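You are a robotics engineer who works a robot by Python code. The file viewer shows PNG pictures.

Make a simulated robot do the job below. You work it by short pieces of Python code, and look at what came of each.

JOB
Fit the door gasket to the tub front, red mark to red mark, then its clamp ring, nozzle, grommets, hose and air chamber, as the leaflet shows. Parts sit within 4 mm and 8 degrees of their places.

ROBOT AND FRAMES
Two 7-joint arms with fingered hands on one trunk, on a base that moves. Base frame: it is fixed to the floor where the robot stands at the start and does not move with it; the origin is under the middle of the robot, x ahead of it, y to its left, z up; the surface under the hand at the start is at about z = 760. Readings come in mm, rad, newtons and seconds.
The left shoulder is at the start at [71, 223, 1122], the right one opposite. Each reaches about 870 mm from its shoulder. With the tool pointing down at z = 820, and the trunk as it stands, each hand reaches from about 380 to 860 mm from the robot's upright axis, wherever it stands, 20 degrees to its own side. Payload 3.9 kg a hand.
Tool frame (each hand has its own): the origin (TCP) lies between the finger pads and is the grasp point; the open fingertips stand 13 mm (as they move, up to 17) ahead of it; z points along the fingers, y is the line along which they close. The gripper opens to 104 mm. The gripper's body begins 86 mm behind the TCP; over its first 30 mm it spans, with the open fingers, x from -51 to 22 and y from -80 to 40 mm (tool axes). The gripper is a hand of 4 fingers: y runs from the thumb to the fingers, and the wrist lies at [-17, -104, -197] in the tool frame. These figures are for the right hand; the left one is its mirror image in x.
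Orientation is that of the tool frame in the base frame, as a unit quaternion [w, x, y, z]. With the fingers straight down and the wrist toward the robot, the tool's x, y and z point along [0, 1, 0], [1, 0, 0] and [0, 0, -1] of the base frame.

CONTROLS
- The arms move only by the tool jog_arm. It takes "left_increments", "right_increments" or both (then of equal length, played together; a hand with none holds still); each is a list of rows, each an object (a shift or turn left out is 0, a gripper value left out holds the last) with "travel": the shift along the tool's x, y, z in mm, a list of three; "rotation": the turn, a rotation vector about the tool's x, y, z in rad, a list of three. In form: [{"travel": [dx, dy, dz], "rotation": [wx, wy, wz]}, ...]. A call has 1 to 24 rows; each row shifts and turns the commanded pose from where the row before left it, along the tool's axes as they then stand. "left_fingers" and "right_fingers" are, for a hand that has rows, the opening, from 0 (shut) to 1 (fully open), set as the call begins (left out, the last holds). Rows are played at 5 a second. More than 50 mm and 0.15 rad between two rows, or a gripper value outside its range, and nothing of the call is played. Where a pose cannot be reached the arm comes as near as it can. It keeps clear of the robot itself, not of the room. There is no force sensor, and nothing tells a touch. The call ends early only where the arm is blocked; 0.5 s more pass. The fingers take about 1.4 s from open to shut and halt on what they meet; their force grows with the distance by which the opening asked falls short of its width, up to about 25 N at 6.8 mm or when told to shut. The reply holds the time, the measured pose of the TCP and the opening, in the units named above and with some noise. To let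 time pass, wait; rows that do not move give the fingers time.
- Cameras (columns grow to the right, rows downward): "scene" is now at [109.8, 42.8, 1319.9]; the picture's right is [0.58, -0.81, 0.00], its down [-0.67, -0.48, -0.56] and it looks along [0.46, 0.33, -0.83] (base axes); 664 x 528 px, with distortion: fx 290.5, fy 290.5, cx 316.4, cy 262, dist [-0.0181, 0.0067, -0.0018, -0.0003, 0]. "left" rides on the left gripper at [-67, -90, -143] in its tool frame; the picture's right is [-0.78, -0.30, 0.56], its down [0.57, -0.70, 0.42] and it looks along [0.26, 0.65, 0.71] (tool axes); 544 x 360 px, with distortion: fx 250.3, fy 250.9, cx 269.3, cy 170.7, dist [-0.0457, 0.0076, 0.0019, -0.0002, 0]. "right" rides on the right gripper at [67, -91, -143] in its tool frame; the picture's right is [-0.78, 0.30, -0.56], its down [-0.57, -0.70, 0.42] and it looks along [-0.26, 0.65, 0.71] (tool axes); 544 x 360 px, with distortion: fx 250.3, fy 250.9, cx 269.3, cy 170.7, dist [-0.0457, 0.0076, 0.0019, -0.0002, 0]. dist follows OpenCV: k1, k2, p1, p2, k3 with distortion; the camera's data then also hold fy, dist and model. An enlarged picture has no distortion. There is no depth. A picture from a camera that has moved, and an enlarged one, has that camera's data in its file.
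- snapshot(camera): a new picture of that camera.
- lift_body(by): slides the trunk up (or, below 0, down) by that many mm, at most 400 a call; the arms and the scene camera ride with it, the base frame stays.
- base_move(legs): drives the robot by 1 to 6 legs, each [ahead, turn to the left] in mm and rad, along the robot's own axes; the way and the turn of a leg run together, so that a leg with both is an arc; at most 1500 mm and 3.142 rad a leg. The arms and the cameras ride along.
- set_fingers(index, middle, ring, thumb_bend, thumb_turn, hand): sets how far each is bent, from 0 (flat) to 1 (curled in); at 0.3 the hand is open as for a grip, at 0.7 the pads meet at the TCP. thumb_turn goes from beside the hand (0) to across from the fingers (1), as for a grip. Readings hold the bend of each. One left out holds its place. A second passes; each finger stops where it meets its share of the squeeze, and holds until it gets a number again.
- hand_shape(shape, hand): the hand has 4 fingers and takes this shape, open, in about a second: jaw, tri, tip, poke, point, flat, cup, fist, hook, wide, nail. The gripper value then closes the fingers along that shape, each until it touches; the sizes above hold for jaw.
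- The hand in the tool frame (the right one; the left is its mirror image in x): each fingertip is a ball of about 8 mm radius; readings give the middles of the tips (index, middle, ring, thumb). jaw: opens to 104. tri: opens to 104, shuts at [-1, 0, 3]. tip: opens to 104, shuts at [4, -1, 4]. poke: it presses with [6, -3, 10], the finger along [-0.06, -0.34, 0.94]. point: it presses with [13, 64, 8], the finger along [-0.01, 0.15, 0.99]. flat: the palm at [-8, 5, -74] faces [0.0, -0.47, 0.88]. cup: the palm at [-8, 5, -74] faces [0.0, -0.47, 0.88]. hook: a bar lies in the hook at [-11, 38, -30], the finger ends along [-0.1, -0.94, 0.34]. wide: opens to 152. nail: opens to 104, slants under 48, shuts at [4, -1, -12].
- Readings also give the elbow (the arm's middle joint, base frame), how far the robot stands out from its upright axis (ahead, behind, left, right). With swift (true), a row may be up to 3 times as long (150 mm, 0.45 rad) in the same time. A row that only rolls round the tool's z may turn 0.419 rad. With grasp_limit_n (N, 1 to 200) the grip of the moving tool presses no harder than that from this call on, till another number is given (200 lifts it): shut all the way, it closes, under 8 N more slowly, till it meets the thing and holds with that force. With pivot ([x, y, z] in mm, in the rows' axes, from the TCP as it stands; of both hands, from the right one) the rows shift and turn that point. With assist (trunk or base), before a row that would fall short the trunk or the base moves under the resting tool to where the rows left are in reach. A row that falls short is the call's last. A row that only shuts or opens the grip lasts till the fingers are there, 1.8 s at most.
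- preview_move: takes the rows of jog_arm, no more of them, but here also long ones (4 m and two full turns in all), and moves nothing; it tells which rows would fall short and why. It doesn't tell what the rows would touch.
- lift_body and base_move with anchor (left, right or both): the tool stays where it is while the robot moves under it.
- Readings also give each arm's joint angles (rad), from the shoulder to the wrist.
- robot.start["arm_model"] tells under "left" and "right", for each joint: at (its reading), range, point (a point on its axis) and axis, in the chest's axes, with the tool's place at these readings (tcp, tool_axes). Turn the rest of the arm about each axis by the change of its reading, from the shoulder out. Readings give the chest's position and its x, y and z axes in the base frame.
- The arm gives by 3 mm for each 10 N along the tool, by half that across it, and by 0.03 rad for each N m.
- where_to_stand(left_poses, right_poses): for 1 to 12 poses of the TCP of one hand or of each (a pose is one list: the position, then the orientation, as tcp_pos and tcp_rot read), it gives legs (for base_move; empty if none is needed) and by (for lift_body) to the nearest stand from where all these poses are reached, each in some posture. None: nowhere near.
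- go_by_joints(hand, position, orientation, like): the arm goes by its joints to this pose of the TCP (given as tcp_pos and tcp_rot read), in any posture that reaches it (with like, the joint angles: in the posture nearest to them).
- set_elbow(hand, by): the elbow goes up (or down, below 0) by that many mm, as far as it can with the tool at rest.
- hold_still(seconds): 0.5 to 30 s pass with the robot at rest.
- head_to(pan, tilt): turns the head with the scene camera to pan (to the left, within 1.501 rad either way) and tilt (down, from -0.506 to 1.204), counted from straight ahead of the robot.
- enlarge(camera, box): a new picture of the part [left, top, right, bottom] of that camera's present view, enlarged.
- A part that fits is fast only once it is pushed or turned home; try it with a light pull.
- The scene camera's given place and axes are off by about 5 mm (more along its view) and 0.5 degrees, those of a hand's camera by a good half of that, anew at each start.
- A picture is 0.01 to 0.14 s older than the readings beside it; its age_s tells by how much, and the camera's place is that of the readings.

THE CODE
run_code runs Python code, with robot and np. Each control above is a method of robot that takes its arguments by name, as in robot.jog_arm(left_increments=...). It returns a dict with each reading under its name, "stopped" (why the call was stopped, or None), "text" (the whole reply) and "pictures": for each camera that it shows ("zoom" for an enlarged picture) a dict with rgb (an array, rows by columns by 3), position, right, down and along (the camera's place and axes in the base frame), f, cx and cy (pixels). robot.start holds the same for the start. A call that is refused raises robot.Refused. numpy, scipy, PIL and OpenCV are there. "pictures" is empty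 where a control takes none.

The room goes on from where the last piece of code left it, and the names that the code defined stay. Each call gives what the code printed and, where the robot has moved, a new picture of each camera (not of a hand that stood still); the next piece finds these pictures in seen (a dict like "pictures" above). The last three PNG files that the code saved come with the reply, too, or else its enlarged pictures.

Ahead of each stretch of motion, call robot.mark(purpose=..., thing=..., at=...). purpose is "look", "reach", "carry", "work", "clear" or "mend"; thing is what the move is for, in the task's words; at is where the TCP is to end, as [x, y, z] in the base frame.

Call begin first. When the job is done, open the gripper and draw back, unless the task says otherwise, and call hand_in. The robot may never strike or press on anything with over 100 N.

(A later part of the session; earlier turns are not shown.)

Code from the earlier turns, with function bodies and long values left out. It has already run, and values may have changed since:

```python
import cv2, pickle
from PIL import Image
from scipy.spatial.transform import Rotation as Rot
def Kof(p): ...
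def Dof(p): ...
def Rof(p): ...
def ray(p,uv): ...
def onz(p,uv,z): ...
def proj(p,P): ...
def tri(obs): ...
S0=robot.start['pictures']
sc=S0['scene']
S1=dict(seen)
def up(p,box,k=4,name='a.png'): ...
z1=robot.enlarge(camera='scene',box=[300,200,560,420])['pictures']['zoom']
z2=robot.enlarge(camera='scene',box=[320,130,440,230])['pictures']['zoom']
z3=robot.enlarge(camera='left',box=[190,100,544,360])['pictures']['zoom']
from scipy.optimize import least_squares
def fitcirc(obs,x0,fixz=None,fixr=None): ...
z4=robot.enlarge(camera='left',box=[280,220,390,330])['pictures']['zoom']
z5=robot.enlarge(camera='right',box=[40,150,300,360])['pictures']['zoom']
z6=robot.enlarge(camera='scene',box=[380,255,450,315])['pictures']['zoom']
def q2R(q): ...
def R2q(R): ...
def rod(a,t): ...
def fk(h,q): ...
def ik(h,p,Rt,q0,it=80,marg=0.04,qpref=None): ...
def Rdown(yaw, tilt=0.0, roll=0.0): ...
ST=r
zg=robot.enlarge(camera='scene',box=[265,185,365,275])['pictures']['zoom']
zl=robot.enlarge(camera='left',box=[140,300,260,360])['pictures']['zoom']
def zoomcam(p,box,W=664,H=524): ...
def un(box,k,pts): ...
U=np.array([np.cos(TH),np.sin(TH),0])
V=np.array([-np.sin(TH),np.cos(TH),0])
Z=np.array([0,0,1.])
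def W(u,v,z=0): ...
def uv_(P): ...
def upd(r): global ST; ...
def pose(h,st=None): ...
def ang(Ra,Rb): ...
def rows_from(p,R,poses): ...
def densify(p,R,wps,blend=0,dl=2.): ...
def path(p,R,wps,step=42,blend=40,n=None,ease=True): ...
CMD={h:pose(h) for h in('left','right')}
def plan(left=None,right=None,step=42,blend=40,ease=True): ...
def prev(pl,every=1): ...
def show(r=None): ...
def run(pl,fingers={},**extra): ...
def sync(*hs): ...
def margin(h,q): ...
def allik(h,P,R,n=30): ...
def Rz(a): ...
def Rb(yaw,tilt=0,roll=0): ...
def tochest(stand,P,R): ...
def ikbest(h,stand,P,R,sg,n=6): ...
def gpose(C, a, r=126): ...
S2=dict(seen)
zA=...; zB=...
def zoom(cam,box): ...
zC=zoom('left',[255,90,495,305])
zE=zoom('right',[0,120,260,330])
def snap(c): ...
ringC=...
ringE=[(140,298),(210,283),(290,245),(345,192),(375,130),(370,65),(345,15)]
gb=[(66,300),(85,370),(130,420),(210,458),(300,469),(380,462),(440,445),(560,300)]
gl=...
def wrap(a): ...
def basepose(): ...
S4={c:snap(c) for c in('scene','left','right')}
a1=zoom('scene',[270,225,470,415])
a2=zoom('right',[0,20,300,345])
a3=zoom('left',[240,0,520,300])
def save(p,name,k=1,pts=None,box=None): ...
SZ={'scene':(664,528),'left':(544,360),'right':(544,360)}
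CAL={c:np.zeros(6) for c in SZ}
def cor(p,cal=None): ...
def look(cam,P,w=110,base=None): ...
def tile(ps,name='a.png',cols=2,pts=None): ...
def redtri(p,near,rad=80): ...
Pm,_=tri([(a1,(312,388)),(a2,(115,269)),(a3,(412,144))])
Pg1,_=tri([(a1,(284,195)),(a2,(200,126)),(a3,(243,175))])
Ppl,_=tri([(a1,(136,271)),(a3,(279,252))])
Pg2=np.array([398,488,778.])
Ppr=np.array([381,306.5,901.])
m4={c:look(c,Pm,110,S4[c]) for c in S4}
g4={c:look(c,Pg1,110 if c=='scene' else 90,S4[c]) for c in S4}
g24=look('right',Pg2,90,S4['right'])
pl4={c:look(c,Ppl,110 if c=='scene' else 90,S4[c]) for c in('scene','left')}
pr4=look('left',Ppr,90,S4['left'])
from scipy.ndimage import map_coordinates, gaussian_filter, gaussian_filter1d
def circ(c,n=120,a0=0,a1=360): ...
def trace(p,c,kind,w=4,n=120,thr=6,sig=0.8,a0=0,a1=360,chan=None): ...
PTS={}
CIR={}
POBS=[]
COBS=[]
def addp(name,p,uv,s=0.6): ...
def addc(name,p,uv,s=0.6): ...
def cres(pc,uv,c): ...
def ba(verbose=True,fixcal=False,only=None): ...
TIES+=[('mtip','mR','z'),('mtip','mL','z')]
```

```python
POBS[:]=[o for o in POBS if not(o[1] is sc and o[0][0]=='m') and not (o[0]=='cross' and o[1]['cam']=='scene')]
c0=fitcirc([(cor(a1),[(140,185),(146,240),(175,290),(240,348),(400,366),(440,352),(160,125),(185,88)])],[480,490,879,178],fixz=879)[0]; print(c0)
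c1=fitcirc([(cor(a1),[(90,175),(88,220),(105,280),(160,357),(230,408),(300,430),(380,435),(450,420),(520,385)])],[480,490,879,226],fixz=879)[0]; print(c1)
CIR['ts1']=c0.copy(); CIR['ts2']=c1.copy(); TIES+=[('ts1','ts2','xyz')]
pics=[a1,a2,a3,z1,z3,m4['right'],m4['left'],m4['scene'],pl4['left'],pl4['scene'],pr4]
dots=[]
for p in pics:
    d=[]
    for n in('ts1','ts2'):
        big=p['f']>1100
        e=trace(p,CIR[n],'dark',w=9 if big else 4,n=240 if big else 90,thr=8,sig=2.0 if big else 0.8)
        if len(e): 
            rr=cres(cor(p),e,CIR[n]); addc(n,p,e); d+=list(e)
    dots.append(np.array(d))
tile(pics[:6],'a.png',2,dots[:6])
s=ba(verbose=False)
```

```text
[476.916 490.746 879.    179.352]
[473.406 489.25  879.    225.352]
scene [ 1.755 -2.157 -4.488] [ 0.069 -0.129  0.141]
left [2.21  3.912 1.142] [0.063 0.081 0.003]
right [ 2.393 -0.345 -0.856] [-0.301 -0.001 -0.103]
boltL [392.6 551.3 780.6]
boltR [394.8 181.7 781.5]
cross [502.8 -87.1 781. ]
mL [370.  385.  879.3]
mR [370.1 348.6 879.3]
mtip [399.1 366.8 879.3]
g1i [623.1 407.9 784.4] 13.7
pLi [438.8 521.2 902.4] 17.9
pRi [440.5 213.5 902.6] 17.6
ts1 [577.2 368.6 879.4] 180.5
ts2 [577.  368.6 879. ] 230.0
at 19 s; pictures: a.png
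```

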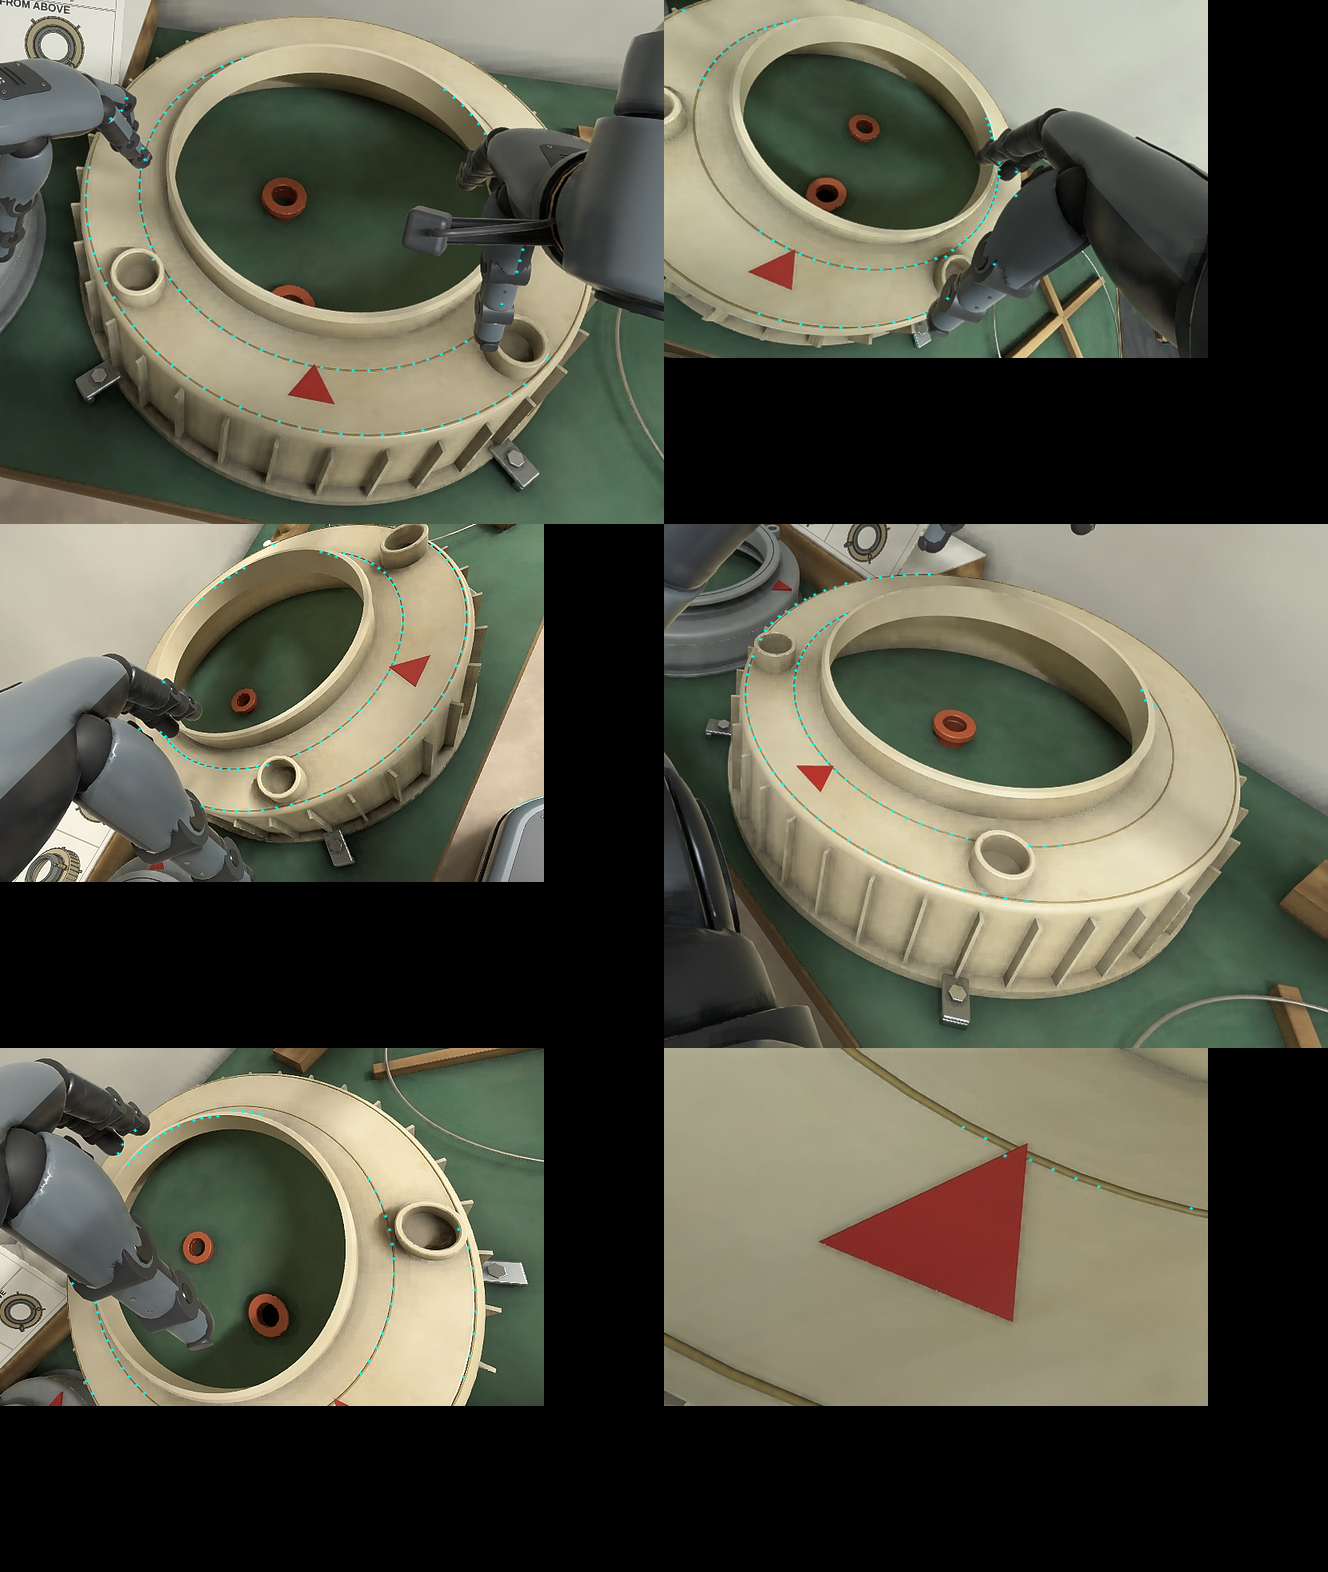

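```python
def retrace(names,pics,kind='dark',w=3,thr=8,vis=None):
    COBS[:]=[o for o in COBS if not(o[0] in names and any(o[1] is p for p in pics))]; dots=[]
    for p in pics:
        d=[]
        for n in names:
            big=p['f']>1100
            e=trace(p,CIR[n],kind,w=w*2.5 if big else w,n=240 if big else 90,thr=thr,sig=2.0 if big else 0.8)
            if vis is not None and len(e): e=e[vis(n,p,onz(cor(p),e,CIR[n][2]))]
            if len(e)>3: addc(n,p,e); d+=list(e)
        dots.append(np.array(d))
    return dots
def vis_t(n,p,P):
    if n=='ts2': return np.ones(len(P),bool)
    c=CIR['ts1'][:2]; a=(P[:,:2]-c)/180; b=np.array(p['position'][:2])-c; b/=np.linalg.norm(b); return a@b>-0.45
for w in(5,2):
    dots=retrace(['ts1','ts2'],pics,w=w,vis=vis_t); s=ba(verbose=False)
CIR['ring']=np.array([505,27,784,168.]); 
addc('ring',zC,ringC,1.5); addc('ring',zE,ringE,1.5)
CIR['g2i']=np.array([398,488,784,13.7]); TIES+=[('g1i','g2i','z')]
addc('g2i',g24,np.array([(199,548),(212,516),(255,499),(305,508),(328,545),(312,581),(265,601),(218,585)])-[0,358],1.5)
addc('g2i',z4,[(324,250),(334,231),(352,225),(372,236),(378,256),(369,277),(351,284),(332,274)],1.5)
CIR['glip']=np.array([292,909,855,124.5]); addc('glip',zB,gl,1)
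CIR['gbot']=np.array([292,909,760,173.]); addc('gbot',zB,gb,1); TIES+=[('glip','gbot','xy')]
addc('glip',a3,np.zeros((0,2)))
s=ba(verbose=True,only=[n for n in list(PTS)+list(CIR) if n not in('glip','gbot')])
T=CIR['ts1']
b1=zoom('scene',[130,265,275,385]); b2=zoom('left',[150,265,350,360]); b3=look('left',T[:3]+W(-40,150,30),90)
tile([b1,b2,b3],'a.png',2,[None,None,None])
```

```text
scene [ 2.378 -2.98  -5.011] [ 0.078 -0.061 -0.044]
left [1.023 3.98  1.464] [ 0.11  -0.118 -0.115]
right [ 1.172 -0.611 -1.428] [-0.272 -0.099 -0.076]
boltL [392.4 552.2 781.6]
boltR [393.9 182.4 781.6]
cross [502.5 -86.5 780.8]
mL [369.6 385.7 879.4]
mR [369.7 349.3 879.5]
mtip [398.8 367.6 879.4]
g1i [622.8 408.3 784. ] 13.7
pLi [438.3 521.9 903.5] 17.8
pRi [439.9 213.9 902.1] 17.6
ts1 [579.6 368.3 878.8] 182.2
ts2 [579.7 368.5 878.7] 232.2
scene [ 2.376 -2.9   -4.729] [ 0.078 -0.062 -0.065]
left [1.036 3.607 1.742] [ 0.17  -0.136 -0.169]
right [ 1.131 -0.749 -1.369] [-0.252 -0.084 -0.062]
boltL [392.5 552.3 781.4]
boltR [393.8 182.6 781.4]
cross [502.5 -86.4 780.6]
mL [369.7 385.8 879.3]
mR [369.7 349.4 879.3]
mtip [398.8 367.6 879.3]
g1i [622.8 408.4 783.7] 13.7
pLi [438.3 521.8 903.7] 17.8
pRi [439.9 214.  901.7] 17.6
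ts1 [579.6 368.3 878.5] 182.1
ts2 [579.7 368.4 878.5] 232.2
mtip scene [-0.06  0.24]; mR scene [-0.18  0.07]; mL scene [-0.15  0.16]; mtip left [-0.03 -0.05]; mR left [-0.04 -0.08]; mL left [0.08 0.04]; mtip right [-0.06  0.03]; mR right [-0.05 -0.02]; mL right [ 0.26 -0.06]; mtip scene [ 0.64 -0.36]; mR scene [0.23 0.39]; mL scene [-1.06 -0.56]; boltR scene [-0.15 -0.16]; boltR left [-0.27 -0.15]; boltR scene [0.3  0.35]; boltL scene [0.68 0.74]; boltL left [-1.02 -0.09]; boltL scene [-0.19 -0.66]; boltL scene [-0.23  0.19]; cross left [ 0.51 -0.06]; cross right [-0.06 -0.07]; cross right [ 0.08 -0.42]; g1i left [6.   0.14]; g1i right [8.   0.32]; g1i scene [8.   0.19]; g1i left [8.   0.16]; g1i scene [8.   0.25]; pLi left [8.   0.22]; pLi scene [8.   0.11]; pRi left [9.   0.58]; pRi left [8.  0.7]; pRi scene [8.  1.1]; ts1 scene [42.   0.1]; ts2 scene [77.    0.15]; ts1 right [55.    0.45]; ts2 right [43.    0.41]; ts1 left [47.    0.72]; ts2 left [59.    0.45]; ts1 scene [55.    0.14]; ts2 scene [89.    0.14]; ts1 left [43.    0.09]; ts2 left [49.    0.34]; ts1 right [15.    0.13]; ts2 right [4.   0.08]; ts1 left [23.    0.14]; ts2 left [15.    0.15]; ts1 scene [60.    0.04]; ts2 scene [41.    0.11]; ts1 left [17.    0.33]; ts2 left [10.    0.23]; ts1 scene [50.    0.11]; ts2 scene [43.    0.14]; ts1 left [25.    0.13]; ts2 left [14.    0.16]; ring left [13.    0.77]; ring right [7.   1.13]; g2i right [8.   0.34]; g2i left [8.   0.65]; 
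scene [ 2.39  -2.96  -4.712] [ 0.076 -0.07  -0.071]
left [0.998 3.444 1.76 ] [ 0.173 -0.142 -0.167]
right [ 1.11  -0.668 -1.32 ] [-0.25  -0.091 -0.102]
boltL [392.5 552.2 781.7]
boltR [393.8 182.5 781.5]
cross [502.5 -86.5 780.7]
mL [369.7 385.8 879.5]
mR [369.7 349.4 879.5]
mtip [398.8 367.6 879.5]
g1i [622.7 408.3 783.9] 13.7
g2i [494.2 387.4 784. ] 13.8
pLi [438.2 521.7 903.9] 17.8
pRi [440.  213.9 901.8] 17.6
ring [504.1 -87.9 782.1] 168.4
ts1 [579.6 368.3 878.6] 182.1
ts2 [579.7 368.3 878.6] 232.2
at 19 s; pictures: a.png
```

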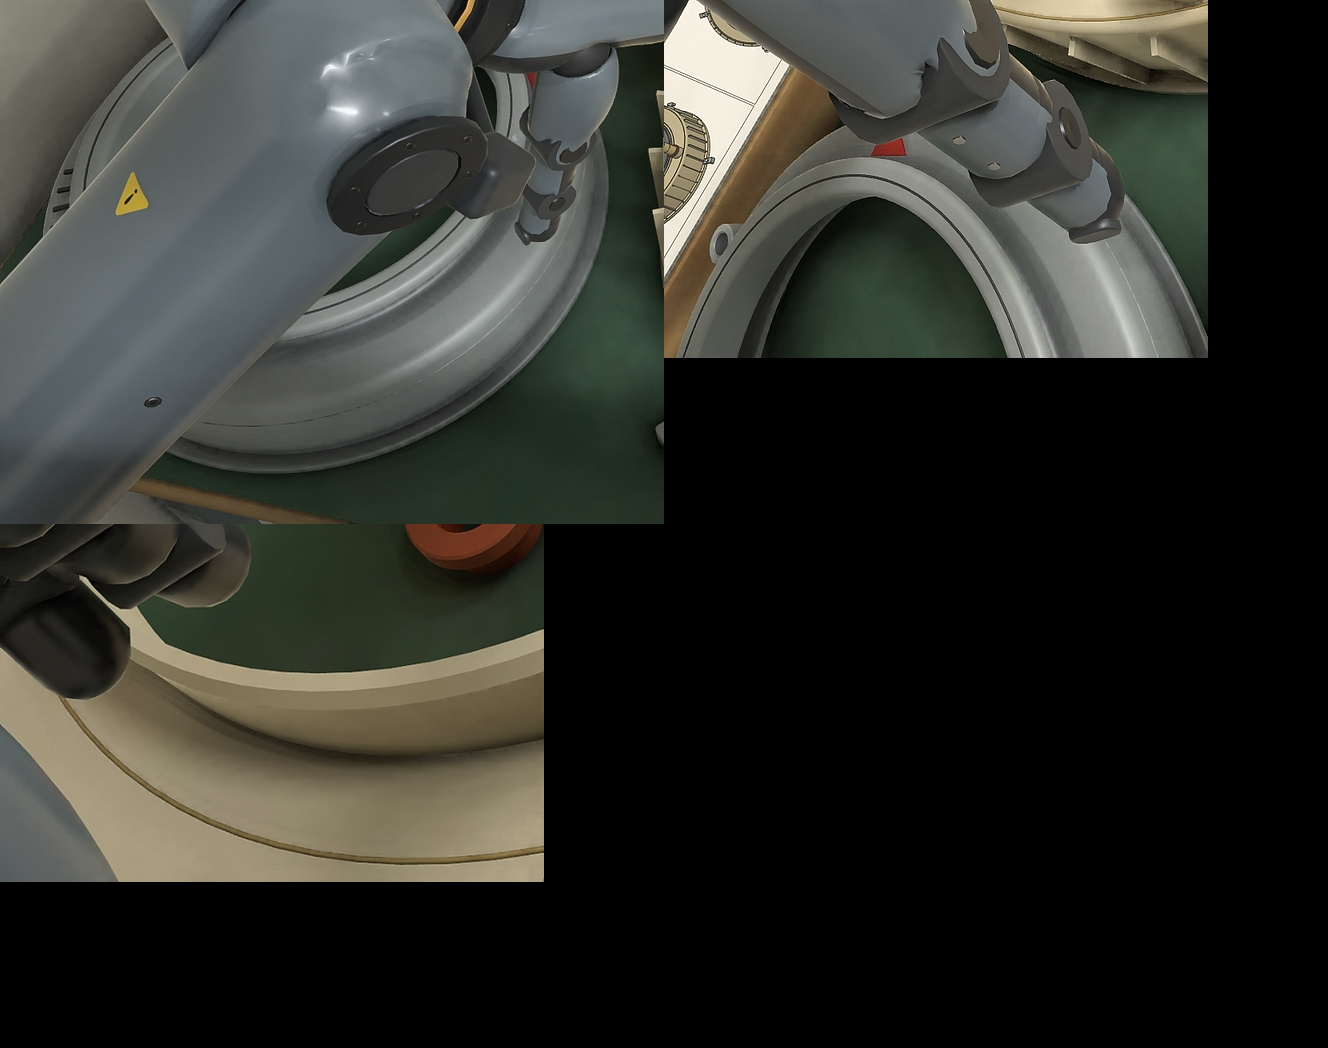

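```python
def conc(c,obs,z0,r0,fixz=None):
    def res(x):
        z=x[0] if fixz is None else fixz
        return np.concatenate([cres(cor(p),np.array(uv,float),np.array([c[0],c[1],z,x[1]]))*500/p['f'] for p,uv in obs]+[[1e-3*(x[0]-z0)]])
    s=least_squares(res,[z0,r0]); return s.x.round(1),np.abs(s.fun).mean().round(2)
T=CIR['ts1']
print('collar inner top',conc(T,[(a1,[(175,190),(205,255),(290,303),(360,312),(440,294)]),(b3,np.array([(200,659),(310,673),(420,662),(520,637)])-[0,524]),(a2,[(80,140),(110,190),(200,227),(260,228)]),(z1,[(168,160),(230,226),(300,255),(370,263),(440,250)])],905,150))
print('collar top outer',conc(T,[(b3,np.array([(200,677),(310,691),(420,681),(520,655)])-[0,524]),(a1,[(300,44),(380,51),(220,68)])],905,155))
print('collar chamfer bottom',conc(T,[(b3,np.array([(200,692),(310,710),(420,700),(520,676)])-[0,524]),(z1,[(230,243),(300,272),(370,280),(440,266)])],903,158))
print('collar foot',conc(T,[(b3,np.array([(260,738),(380,757),(500,748)])-[0,524])],878,158,fixz=878))
g=CIR['g1i']
print('flange top',conc(g,[(g4['right'],np.array([(743,195),(765,152),(815,138),(880,160),(910,212),(885,260),(840,265),(770,243)])-[544,0]),(g4['left'],[(203,197),(230,145),(285,126),(322,165),(300,222),(245,245)])],784,24))
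print('flange bottom',conc(g,[(g4['right'],np.array([(745,232),(780,268),(845,285),(890,272)])-[544,0]),(g4['left'],[(333,190),(310,235),(255,256)]),(z6,[(260,306),(330,329),(380,316)])],778,24))
print('stem bottom',conc(g,[(z6,[(255,318),(280,341),(315,350),(350,342)]),(g4['left'],[(335,220),(310,252),(280,259)])],760,17))
print('port outer',conc(CIR['pLi'],[(pl4['left'],np.array([(148,900),(190,812),(270,780),(378,890),(340,975),(255,1007),(175,972)])-[0,716])],902,22,fixz=902))
addc('glip',b2,np.array([(700,338),(740,262),(800,203),(873,174),(930,192),(980,255),(1015,325)])-[664,0],1.5)
addc('glip',b1,[(88,168),(100,120),(125,75),(320,308),(360,293)],1.5)
addc('gbot',b1,[(170,454),(270,473),(370,458),(470,408),(560,318),(606,210)],1.5)
ba(verbose=True,fixcal=True,only=['glip','gbot'])
print('gport',tri([(cor(zB),(497,127)),(cor(b2),(721-664,243)),(cor(zg),(458,98))]))
tg=redtri(zB,(515,268)); print(tg)
```

```text
collar inner top (array([920.7, 154.8]), np.float64(2.77))
collar top outer (array([913.9, 153.7]), np.float64(0.35))
collar chamfer bottom (array([899. , 152.3]), np.float64(1.79))
collar foot (array([878. , 155.4]), np.float64(0.36))
flange top (array([783.5,  23.2]), np.float64(0.74))
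flange bottom (array([775.6,  23.9]), np.float64(0.35))
stem bottom (array([759.3,  17.3]), np.float64(0.22))
port outer (array([902. ,  22.3]), np.float64(0.74))
glip scene [13.    0.54]; gbot scene [8.   0.18]; glip left [7.   4.07]; glip scene [5.   1.44]; gbot scene [6.   0.37]; 
gbot [494.7 824.9 755.9] 175.1
glip [494.7 824.9 849.4] 127.2
gport (array([445.453, 947.556, 839.95 ]), [0.2, 0.6, 0.4])
[[507.973 251.378]
 [492.623 276.962]
 [541.655 278.324]]
at 19 s; pictures: none, as the robot has not moved
```

```python
for w in(5,2.5):
    dots=retrace(['glip'],[zB,b1,b2],w=w,thr=14); ba(verbose=False,fixcal=True,only=['glip','gbot'])
G=CIR['glip']
# collar inner top edge: near side, green -> beige
obs=[]
for p in(a1,a2,a3,z1,z3,b3,pl4['scene']):
    b=np.array(p['position'][:2])-T[:2]; a=np.degrees(np.arctan2(b[1],b[0]))
    e=trace(p,[T[0],T[1],913,149],'up',w=14 if p['f']>1100 else 6,n=40,a0=a-55,a1=a+55,thr=25,sig=1)
    if len(e)>4: obs.append((p,e))
print('collar inner top',conc(T,obs,913,149))
def rings(p,c,L,n=150): return np.vstack([proj(cor(p),circ([c[0],c[1],z,r],n)) for r,z in L])
print('lip inner',conc(G,[(zB,[(150,228),(200,275),(310,298),(420,272),(470,225)]),(b2,np.array([(910,208),(960,262),(1000,335)])-[664,0])],850,120))
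print('lip outer',conc(G,[(zB,[(107,200),(512,185),(310,71),(310,323)]),(b2,np.array([(875,157),(1040,320),(686,340)])-[664,0])],848,135))
print('neck bottom inner',conc(G,[(zB,[(310,120),(220,139),(410,139)]),(b2,np.array([(800,237),(735,340),(850,201)])-[664,0])],825,120))
print('mould line',conc(G,[(zB,[(150,365),(310,406),(440,375)]),(b1,[(250,425),(400,390),(500,318)])],795,166))
Pg=np.array([445.5,947.6,840]); print('port',uv_(Pg)-uv_(G[:3]),np.hypot(*(Pg-G[:3])[:2]),np.degrees(np.arctan2(*(uv_(Pg)-uv_(G[:3]))[1::-1])))
for p in (zB,zg,z1,zA):
    t=redtri(p,proj(cor(p),[410,820,820]))
    for z in(818,): 
        d=np.array([uv_(x) for x in onz(cor(p),t,z)])-uv_(G[:3]); print(np.degrees(np.arctan2(d[:,1],d[:,0])).round(1),np.hypot(d[:,0],d[:,1]).round(1))
tile([zB,b1,b2,b3],'a.png',2,[dots[0],dots[1],dots[2],rings(b3,T,[(149,913),(156,910)],300)])
```

```text
gbot [494.7 823.8 756.9] 174.9
glip [494.7 823.7 853. ] 127.1
gbot [494.6 823.7 756.9] 174.9
glip [494.7 823.6 853.1] 127.1
collar inner top (array([913.2, 149. ]), np.float64(0.45))
lip inner (array([852.5, 118.9]), np.float64(0.8))
lip outer (array([846.6, 137.5]), np.float64(0.45))
neck bottom inner (array([823.5, 117.6]), np.float64(1.35))
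mould line (array([808., 167.]), np.float64(0.54))
port [152.564  -0.546 -13.099] 152.56471803904563 -0.20495735797332165
[-45.7 -57.8 -53.3] [137.3 135.6 165.7]
[-44.2 -56.3 -52.7] [136.5 134.1 166.9]
[-44.5 -55.5 -52.5] [136.1 134.2 165. ]
[-45.9 -57.6 -53.4] [137.4 135.7 164.9]
at 19 s; pictures: a.png
```

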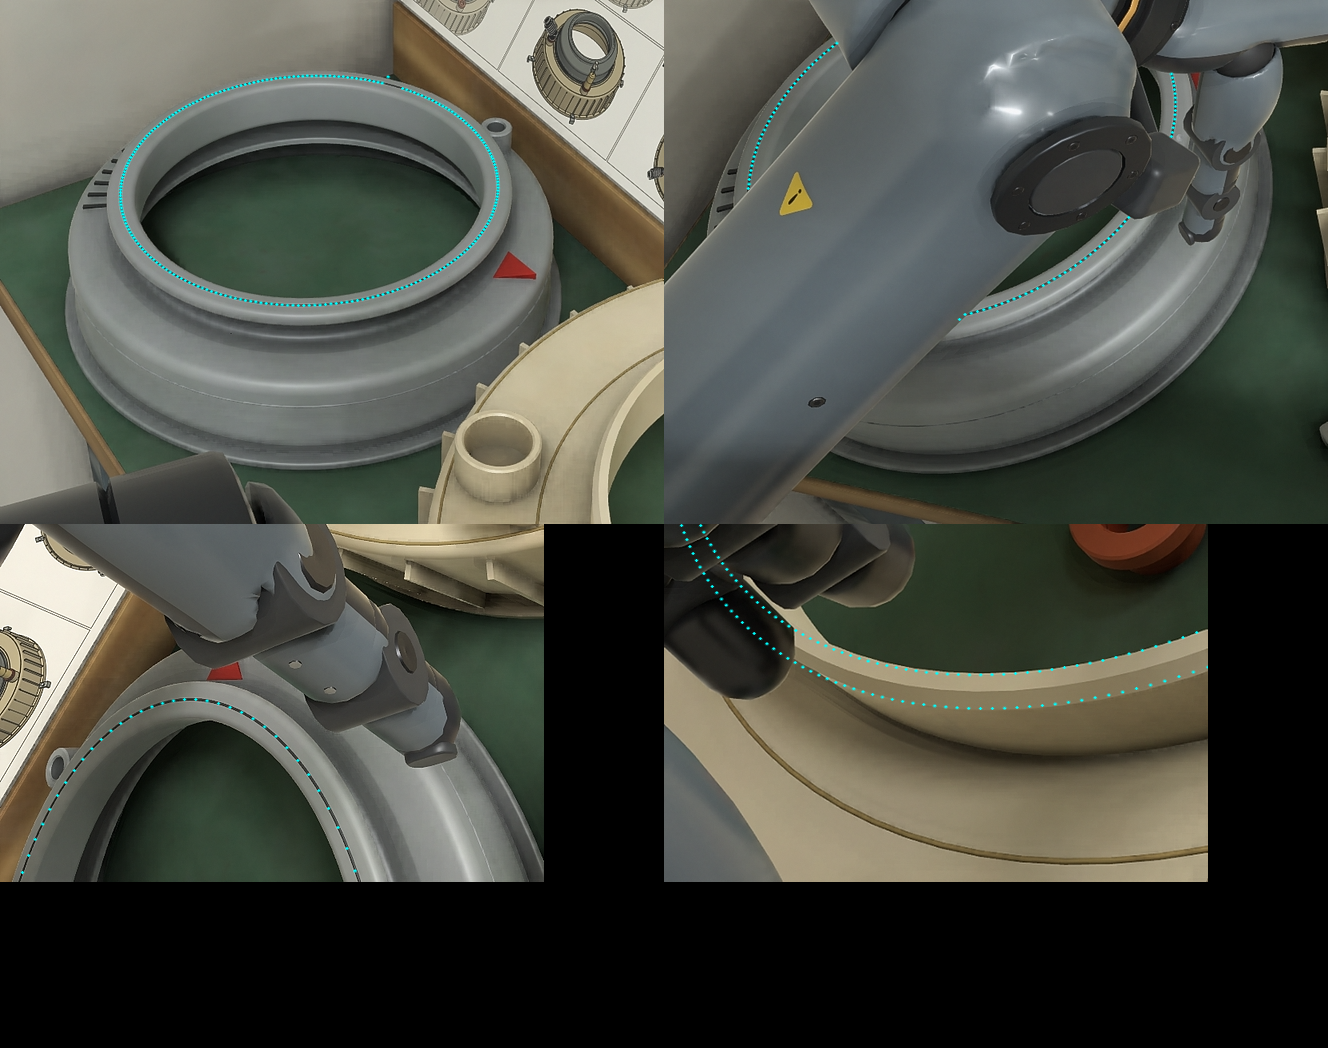

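```python
def handmodel(h,op=104):
    S=[]; o=op/2+8
    def seg(a,b,r0,r1,n=5):
        for t in np.linspace(0,1,n): S.append(list(np.array(a)*(1-t)+np.array(b)*t)+[r0*(1-t)+r1*t])
    for x in(12,-11,-36):
        k=min(1,op/104)
        seg((x,o,3),(x,30+36*k,-38),8,11); seg((x,30+36*k,-38),(x,26,-80),11,13)
        seg((x*0.85-2,22,-84),(x*0.8-3,-30,-120),16,20)
    seg((0,-o,2),(3,-40-18*min(1,op/104),-45),8,12); seg((3,-40-18*min(1,op/104),-45),(0,-50,-95),12,20)
    seg((-17,-45,-118),(-17,-71,-153),34,43,3); seg((-17,-71,-153),(-17,-104,-197),43,52,3)
    S.append([70,-99,-152,31]); seg((70,-99,-152),(10,-75,-160),14,14,4)
    S=np.array(S,float)
    if h=='left': S[:,0]*=-1
    return S
def drawmodel(p,name,st=None):
    im=np.ascontiguousarray(p['rgb'].copy()); pc=cor(p)
    for h in('left','right'):
        P,R=pose(h,st); S=handmodel(h,(st or ST)[h+'_gripper_width']); X=S[:,:3]@R.T+P; uv=proj(pc,X); d=(X-pc['position'])@pc['along']
        for q,dd,r in zip(uv,d,S[:,3]):
            if dd>60 and np.abs(q).max()<3000: cv2.circle(im,(int(q[0]),int(q[1])),int(r*p['f']/dd),(0,255,255),1,cv2.LINE_AA)
    Image.fromarray(im).save(name)
hz=zoom('scene',[385,205,565,365]); drawmodel(hz,'a.png'); hz2=zoom('scene',[140,205,320,345]); drawmodel(hz2,'b.png')
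drawmodel(sc,'c.png',robot.start)
```

```text
at 19 s; pictures: a.png, b.png, c.png
```

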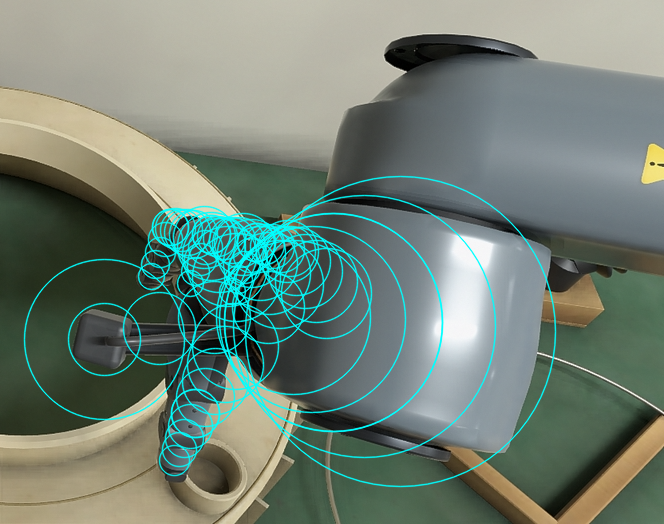

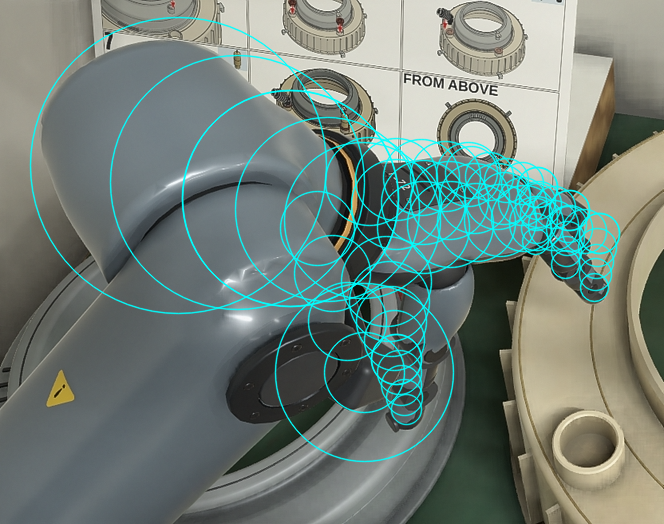

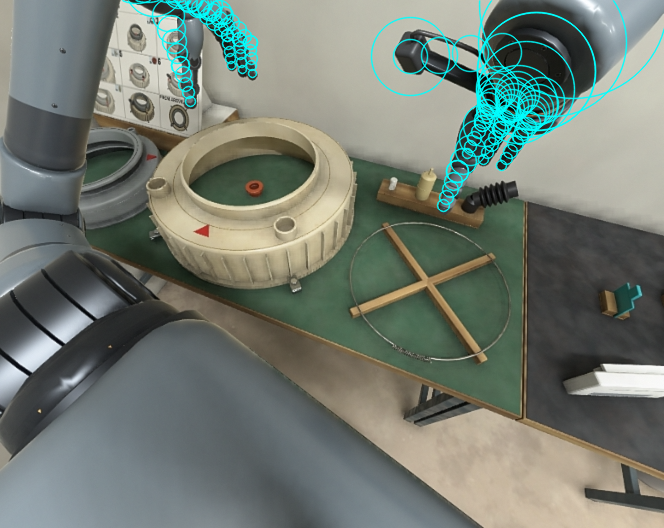

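```python
_hm=handmodel
def handmodel(h,op=104):
    S=_hm(h,op); S[S[:,3]==31,3]=19; S[S[:,3]==52,3]=48; return S
def polyd(r,z,poly):
    p=np.c_[r,z]; poly=np.array(poly,float); d=np.full(len(p),1e9); ins=np.zeros(len(p),bool)
    for a,b in zip(poly,np.roll(poly,-1,0)):
        t=np.clip((p-a)@(b-a)/((b-a)@(b-a)),0,1); d=np.minimum(d,np.linalg.norm(p-a-t[:,None]*(b-a),axis=1))
        if a[1]!=b[1]: ins^=((a[1]>p[:,1])!=(b[1]>p[:,1]))&(p[:,0]<(b[0]-a[0])*(p[:,1]-a[1])/(b[1]-a[1])+a[0])
    return np.where(ins,-d,d)
TUB=[(149,868),(149,913),(156,913),(156,879),(242,879),(256,860),(258,760),(230,760),(230,868)]
GAS=[(118,93),(130,94),(138,89),(136,83),(128,78),(130,66),(160,60),(167,50),(167,5),(175,3),(175,0),(157,0),(157,45),(118,62)]
OB={'tub':(T[:2].copy(),TUB),'pL':(CIR['pLi'][:2].copy(),[(-1,870),(-1,903),(22.5,903),(22.5,870)]),'pR':(CIR['pRi'][:2].copy(),[(-1,870),(-1,903),(22.5,903),(22.5,870)]),'gasket':(G[:2].copy(),[(r,z+760) for r,z in GAS])}
def clear(X,rad,skip=()):
    out={}
    for n,(c,poly) in OB.items():
        if n in skip: continue
        d=polyd(np.hypot(X[:,0]-c[0],X[:,1]-c[1]),X[:,2],poly)-rad; out[n]=d.min()
    out['wall']=(1020-X@V-rad).min(); out['back']=(885-X@U-rad).min()
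    return out
def hclear(h,P,R,op,skip=()):
    S=handmodel(h,op); return min(clear(S[:,:3]@R.T+P,S[:,3],skip).values())
def stand(): b,hd=basepose(); return (b[0],b[1],hd,ST['chest position'][2])
def armsph(h,q,sd):
    P,R,pts,axs=fk(h,q); C=Rz(sd[2]+13); o=W(sd[0],sd[1],sd[3]); S=[]
    w=pts[5]; e=pts[3]; a6=axs[5]
    for t in np.linspace(0,1,6): S.append(list(pts[1]*(1-t)+e*t)+[58])
    for sg in (1,-1): S.append(list(w+sg*a6*45)+[48])
    for t in np.linspace(0,1,7): S.append(list(e*(1-t)+w*t)+[55+25*t])
    S=np.array(S); S[:,:3]=S[:,:3]@C.T+o; return S
g1=CIR['g1i'][:3].copy(); g2=CIR['g2i'][:3].copy()
for h,g,sg,yaws in(('right',g2,1,range(-210,-89,15)),('left',g1,-1,range(-30,61,15))):
    for yaw in yaws:
        row=[]
        for roll in ((0,8,-8,-14) if h=='right' else (0,)):
            R=Rb(yaw,0,roll); row.append(round(float(hclear(h,g,R,68)),1))
        q,m=ikbest(h,stand(),g,Rb(yaw),sg,4)
        print(h,yaw,row,m,q)
```

```text
right -210 [17.8, 19.7, 14.5, -1.6] -0.53 [ 0.996  0.309 -1.41   0.566 -1.175  1.407  0.841]
right -195 [15.9, 16.3, 16.0, 15.5] -0.33 [ 1.025  0.169 -1.334  0.368 -1.356  1.56   0.599]
right -180 [11.0, 8.9, 12.1, 13.3] -0.13 [ 1.039  0.013 -0.909  0.169 -1.92   1.685  0.331]
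right -165 [7.6, 3.2, 10.0, 12.6] 1.54 [ 1.088 -0.07  -0.753  0.075 -2.216  1.711  0.102]
right -150 [5.2, -0.6, 9.7, 13.3] -0.04 [ 1.125 -0.1   -1.312  0.075 -1.795  1.708 -0.077]
right -135 [4.6, -3.2, 11.0, 15.5] -0.27 [ 1.133 -0.019 -1.497  0.302 -1.744  1.705 -0.159]
right -120 [2.7, -15.1, 14.2, 19.5] -0.28 [ 1.108  0.045 -1.426  0.501 -1.962  1.723 -0.266]
right -105 [-8.6, -23.8, 5.9, 15.9] -0.32 [ 1.14   0.105 -1.546  0.678 -1.97   1.682 -0.368]
right -90 [-16.7, -32.4, -5.7, 1.6] -0.36 [ 1.156  0.167 -1.597  0.852 -2.054  1.643 -0.478]
left -30 [18.6] -0.76 [ 0.833  0.358 -1.304  1.133  0.559 -0.613  0.688]
left -15 [29.4] -0.78 [ 1.008  0.383 -1.63   1.153  0.448 -0.656  1.336]
left 0 [31.4] -0.58 [ 0.697  0.179 -1.105  1.053  0.108 -0.933  1.193]
left 15 [32.8] -0.64 [ 1.025  0.242 -1.638  1.062  0.455 -1.014  1.784]
left 30 [35.3] -0.44 [ 0.828  0.039 -1.235  0.848  0.166 -1.207  1.73 ]
left 45 [39.3] -0.36 [ 1.005 -0.038 -1.502  0.691  0.518 -1.276  2.02 ]
left 60 [37.6] 4.7 [ 1.208 -0.272 -2.16   0.359  1.372 -1.199  2.191]
at 19 s; pictures: none, as the robot has not moved
```

```python
sd=list(stand()); sd[0]+=50; sd[1]+=2.5
print(ikbest('right',sd,g2,Rb(-120,0,-11),1,6), hclear('right',g2,Rb(-120,0,-11),68))
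G0=np.array([G[0],G[1],840]); T0=np.array([T[0],T[1],985])
for a in (180,195,210):
    out=[]
    for C,aa,hds in ((G0,a,(45,55,65)),(T0,a-128,(-35,-20,-5))):
        L,Rr=gpose(C,aa)
        out.append([(hd,float(ikbest('left',(sd[0],sd[1],hd,sd[3]),*L,-1,4)[1]),float(ikbest('right',(sd[0],sd[1],hd,sd[3]),*Rr,1,4)[1])) for hd in hds])
    print(a,out)
robot.mark(purpose="reach", thing="grommets inside the tub front", at=[float(x) for x in CMD['right'][0]+Rz(15.9)@np.array([50,0,0])])
r=upd(robot.base_move(legs=[[50,0]])); sync(); show(); print(basepose())
r=upd(robot.hand_shape(shape='tri',hand='right')); r=upd(robot.hand_shape(shape='tri',hand='left'))
print(r['right_fingertips'],r['left_fingertips'],r['right_bend'])
```

```text
(array([ 1.143,  0.185, -1.651,  0.727, -1.586,  1.681, -0.257]), np.float64(-0.33)) 16.953437861452546
180 [[(45, -0.71, -0.51), (55, -0.84, -0.65), (65, -0.84, -0.6)], [(-35, -0.63, -0.09), (-20, -0.58, -0.06), (-5, -0.35, -0.06)]]
195 [[(45, -0.67, -0.45), (55, -0.79, -0.67), (65, -0.81, -0.74)], [(-35, -0.54, -0.11), (-20, -0.76, -0.13), (-5, -0.73, -0.11)]]
210 [[(45, -0.66, -0.31), (55, -0.76, -0.61), (65, -0.69, -0.58)], [(-35, -0.45, -0.21), (-20, -0.54, -0.04), (-5, -0.64, -0.12)]]
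left uv [ 472.2  565.  1028.6] err [0. 0. 0.] 0.0 w 103.8 q [0.051, 0.621, -0.337, 2.505, 0.595, -1.543, 0.22] elb [ 141.  792. 1043.]
right uv [ 483.7  277.3 1029.8] err [0. 0. 0.] 0.0 w 103.7 q [1.304, 1.443, -1.36, 2.388, -2.232, 1.236, -1.644] elb [ 299.  -51. 1342.]
base [-46.9, 402.0, 0.273] chest [-45.3, 405.2, 1282.4] out [518.0, 235.0, 457.0, 538.0] t 20.5 stopped None
(array([ 44.732, 402.247]), np.float64(2.641747807071475))
[[11.9, 59.0, 3.6], [-11.2, 59.7, 3.5], [-29.5, -7.2, -53.9], [-0.5, -60.2, 1.4]] [[-11.7, 59.0, 3.3], [11.4, 59.7, 4.3], [29.6, -6.7, -48.6], [-0.1, -59.4, 0.8]] [0.3, 0.3, 0.95, 0.3, 0.98]
at 22 s; pictures: scene, right, left
```

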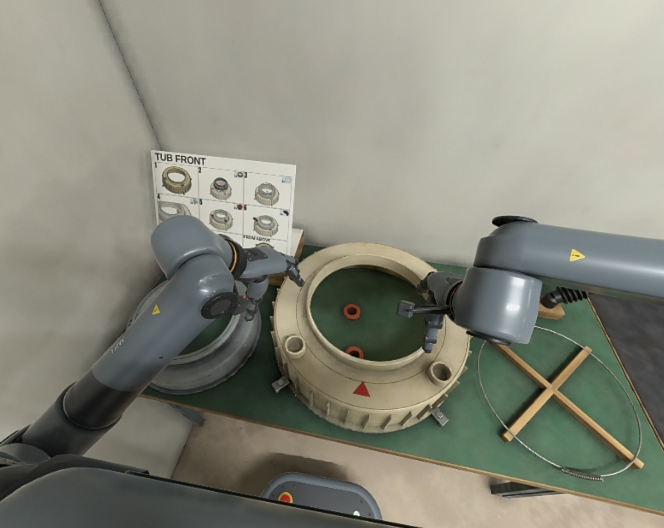

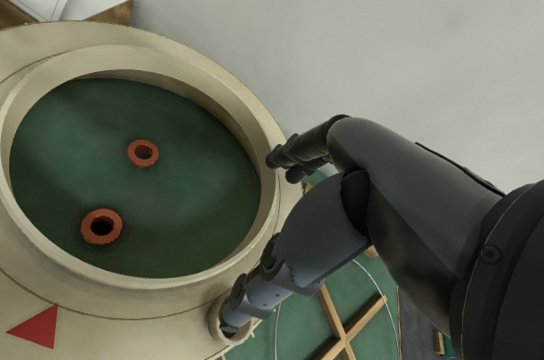

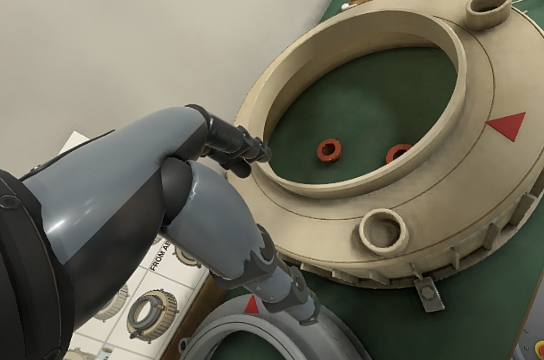

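```python
def pathclear(h,ps,op,skip=()): 
    Ps,Rs=densify(*CMD[h],ps,0,8); return round(min(hclear(h,P,R,op,skip) for P,R in zip(Ps,Rs)),1)
def mk(purpose,thing,P): robot.mark(purpose=purpose,thing=thing,at=[round(float(x),1) for x in P])
def at(P,z): return np.array([P[0],P[1],z],float)
RL=Rb(-10)
pl=plan(left=[(at(g1,975)+W(-10,10),RL),(at(g1,812),RL)],blend=60)
t=prev(pl); print(t,pathclear('left',pl['left'],68))
if t.startswith('every'):
    mk("reach","far grommet inside the tub front (out before the gasket shuts it in)",at(g1,787))
    r=run(pl,{'left':0.66}); show(); print(r['left_fingertips'])
    h1=look('left',g1,140)
    save(h1,'a.png',2,proj(cor(h1),circ(CIR['g1i'],30)))
```

```text
every row is in reach
left fingertips at the last pose, as now bent (base frame): [[575.0, 528.0, 809.0], [575.0, 551.0, 808.0], [507.0, 567.0, 861.0], [456.0, 534.0, 812.0]] 16.6
left uv [622.3 407.3 810.6] err [-0.2 -1.2 -1.4] 0.005 w 67.9 q [0.459, 0.202, -0.911, 1.375, 0.009, -1.025, 0.866] elb [ 253.  661. 1030.]
right uv [ 483.5  277.3 1029.9] err [-0.2  0.   0.1] 0.003 w 103.7 q [1.304, 1.443, -1.361, 2.389, -2.234, 1.234, -1.644] elb [ 299.  -51. 1342.]
base [-47.1, 401.9, 0.273] chest [-47.1, 405.1, 1281.9] out [652.0, 235.0, 322.0, 537.0] t 25.0 stopped None
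[[-11.4, 42.1, 4.3], [11.0, 42.0, 4.1], [29.6, -6.8, -54.3], [-0.3, -42.6, 3.0]]
at 25 s; pictures: scene, left, a.png
```

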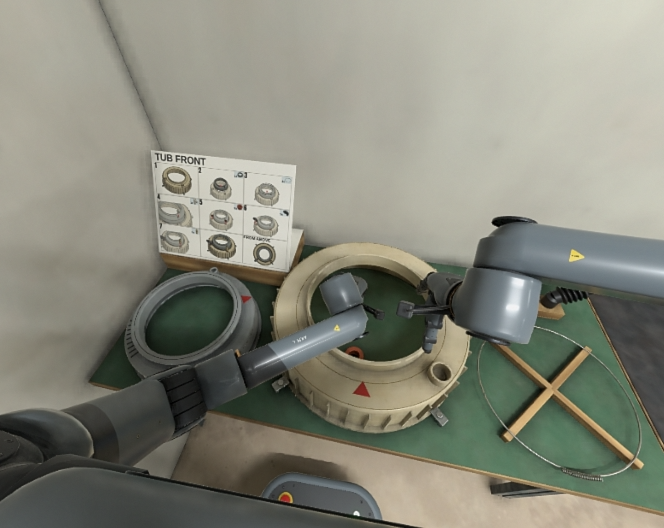

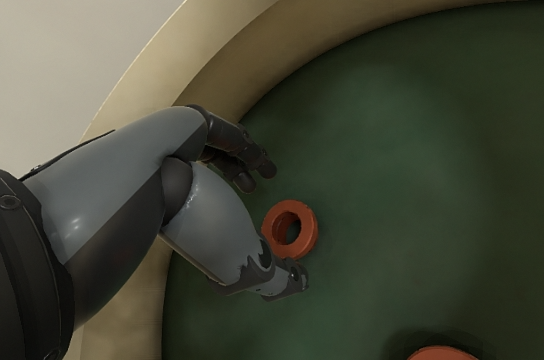

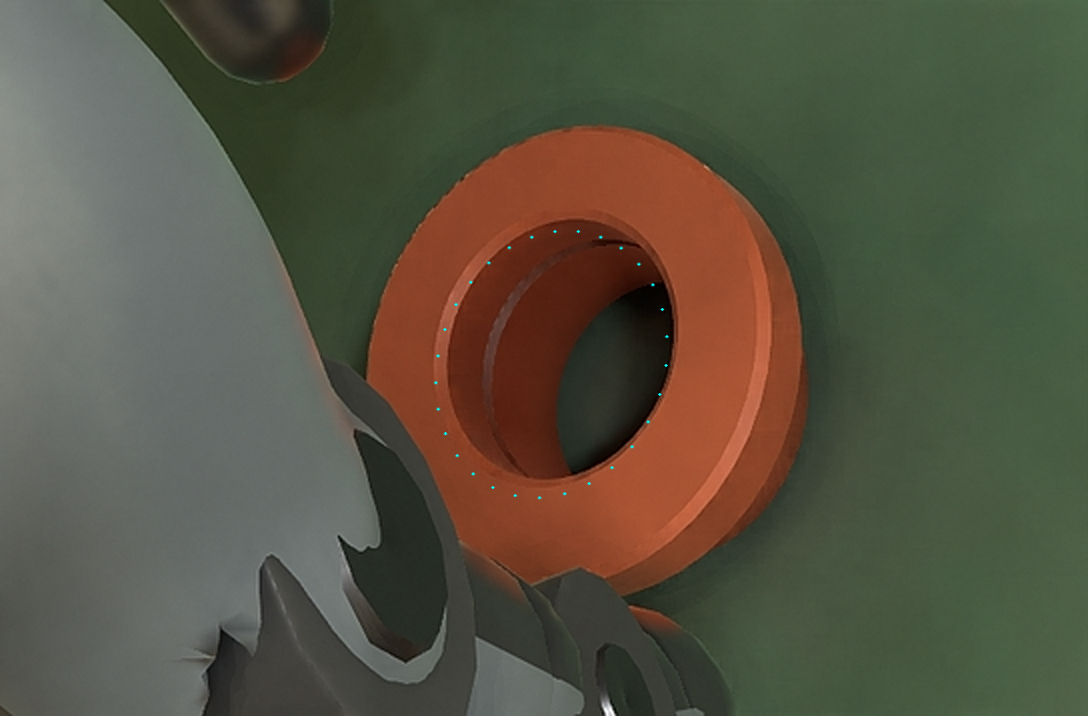

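```python
addc('g1i',h1,un((0,0),2,[(447,360),(470,285),(520,234),(580,219),(645,242),(675,320),(655,405),(605,462),(545,478),(480,450)]),1.5)
gz=zoom('scene',[115,260,275,390]); lf=[zoom('scene',b) for b in([205,228,245,262],[243,236,285,270],[155,198,200,232])]
retrace(['glip'],[gz],w=4,thr=14); s=ba(verbose=False); T=CIR['ts1']; G=CIR['glip']
g1=CIR['g1i'][:3].copy(); g2=CIR['g2i'][:3].copy()
tile([gz]+lf,'a.png',2)
mk("reach","far grommet inside the tub front",at(g1,784.5))
r=run(plan(left=[(at(g1,785),RL)],step=14))
def grip(h,val,lim=None):
    kw={h+'_increments':[{'travel':[0,0,0],'rotation':[0,0,0]}],h+'_fingers':float(val)}
    if lim is not None: kw['grasp_limit_n']=lim
    return upd(robot.jog_arm(**kw))
r=grip('left',0,10); show(); print(r['left_fingertips'])
h2=look('left',g1,160); save(h2,'b.png',1.5)
```

```text
scene [ 0.439 -2.845 -3.856] [ 0.09  -0.225 -0.149]
left [0.543 4.894 2.409] [ 0.069 -0.23  -0.137]
right [ 0.409 -1.111 -1.354] [-0.114 -0.159 -0.17 ]
boltL [392.8 552.6 780.9]
boltR [393.6 182.9 780.3]
cross [502.6 -86.3 780. ]
mL [369.7 386.4 878.7]
mR [369.7 350.  878.7]
mtip [398.8 368.1 878.7]
g1i [623.7 408.1 782.1] 13.6
g2i [494.6 387.8 782.1] 13.8
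gbot [495.8 824.4 755.4] 175.0
glip [495.8 824.4 851.2] 126.9
pLi [438.8 522.3 902.4] 17.8
pRi [439.8 214.4 901.4] 17.7
ring [504.4 -87.7 781.1] 168.6
ts1 [579.8 368.4 877.8] 182.3
ts2 [579.9 368.5 877.8] 232.4
left uv [623.7 406.7 785.2] err [ 0.3 -1.3  0.2] 0.003 w 41.4 q [0.494, 0.22, -0.986, 1.293, 0.021, -0.948, 0.942] elb [ 265.  663. 1035.]
right uv [ 483.4  277.2 1029.9] err [-0.2 -0.2  0.1] 0.0 w 103.7 q [1.304, 1.443, -1.361, 2.388, -2.236, 1.234, -1.642] elb [ 299.  -51. 1342.]
base [-47.1, 401.9, 0.273] chest [-47.1, 405.0, 1282.1] out [646.0, 235.0, 326.0, 538.0] t 27.4 stopped None
[[-9.2, 26.3, 3.7], [11.5, 28.2, 3.0], [29.6, -6.8, -54.3], [-0.2, -32.7, 3.0]]
at 27 s; pictures: scene, left, a.png, b.png
```

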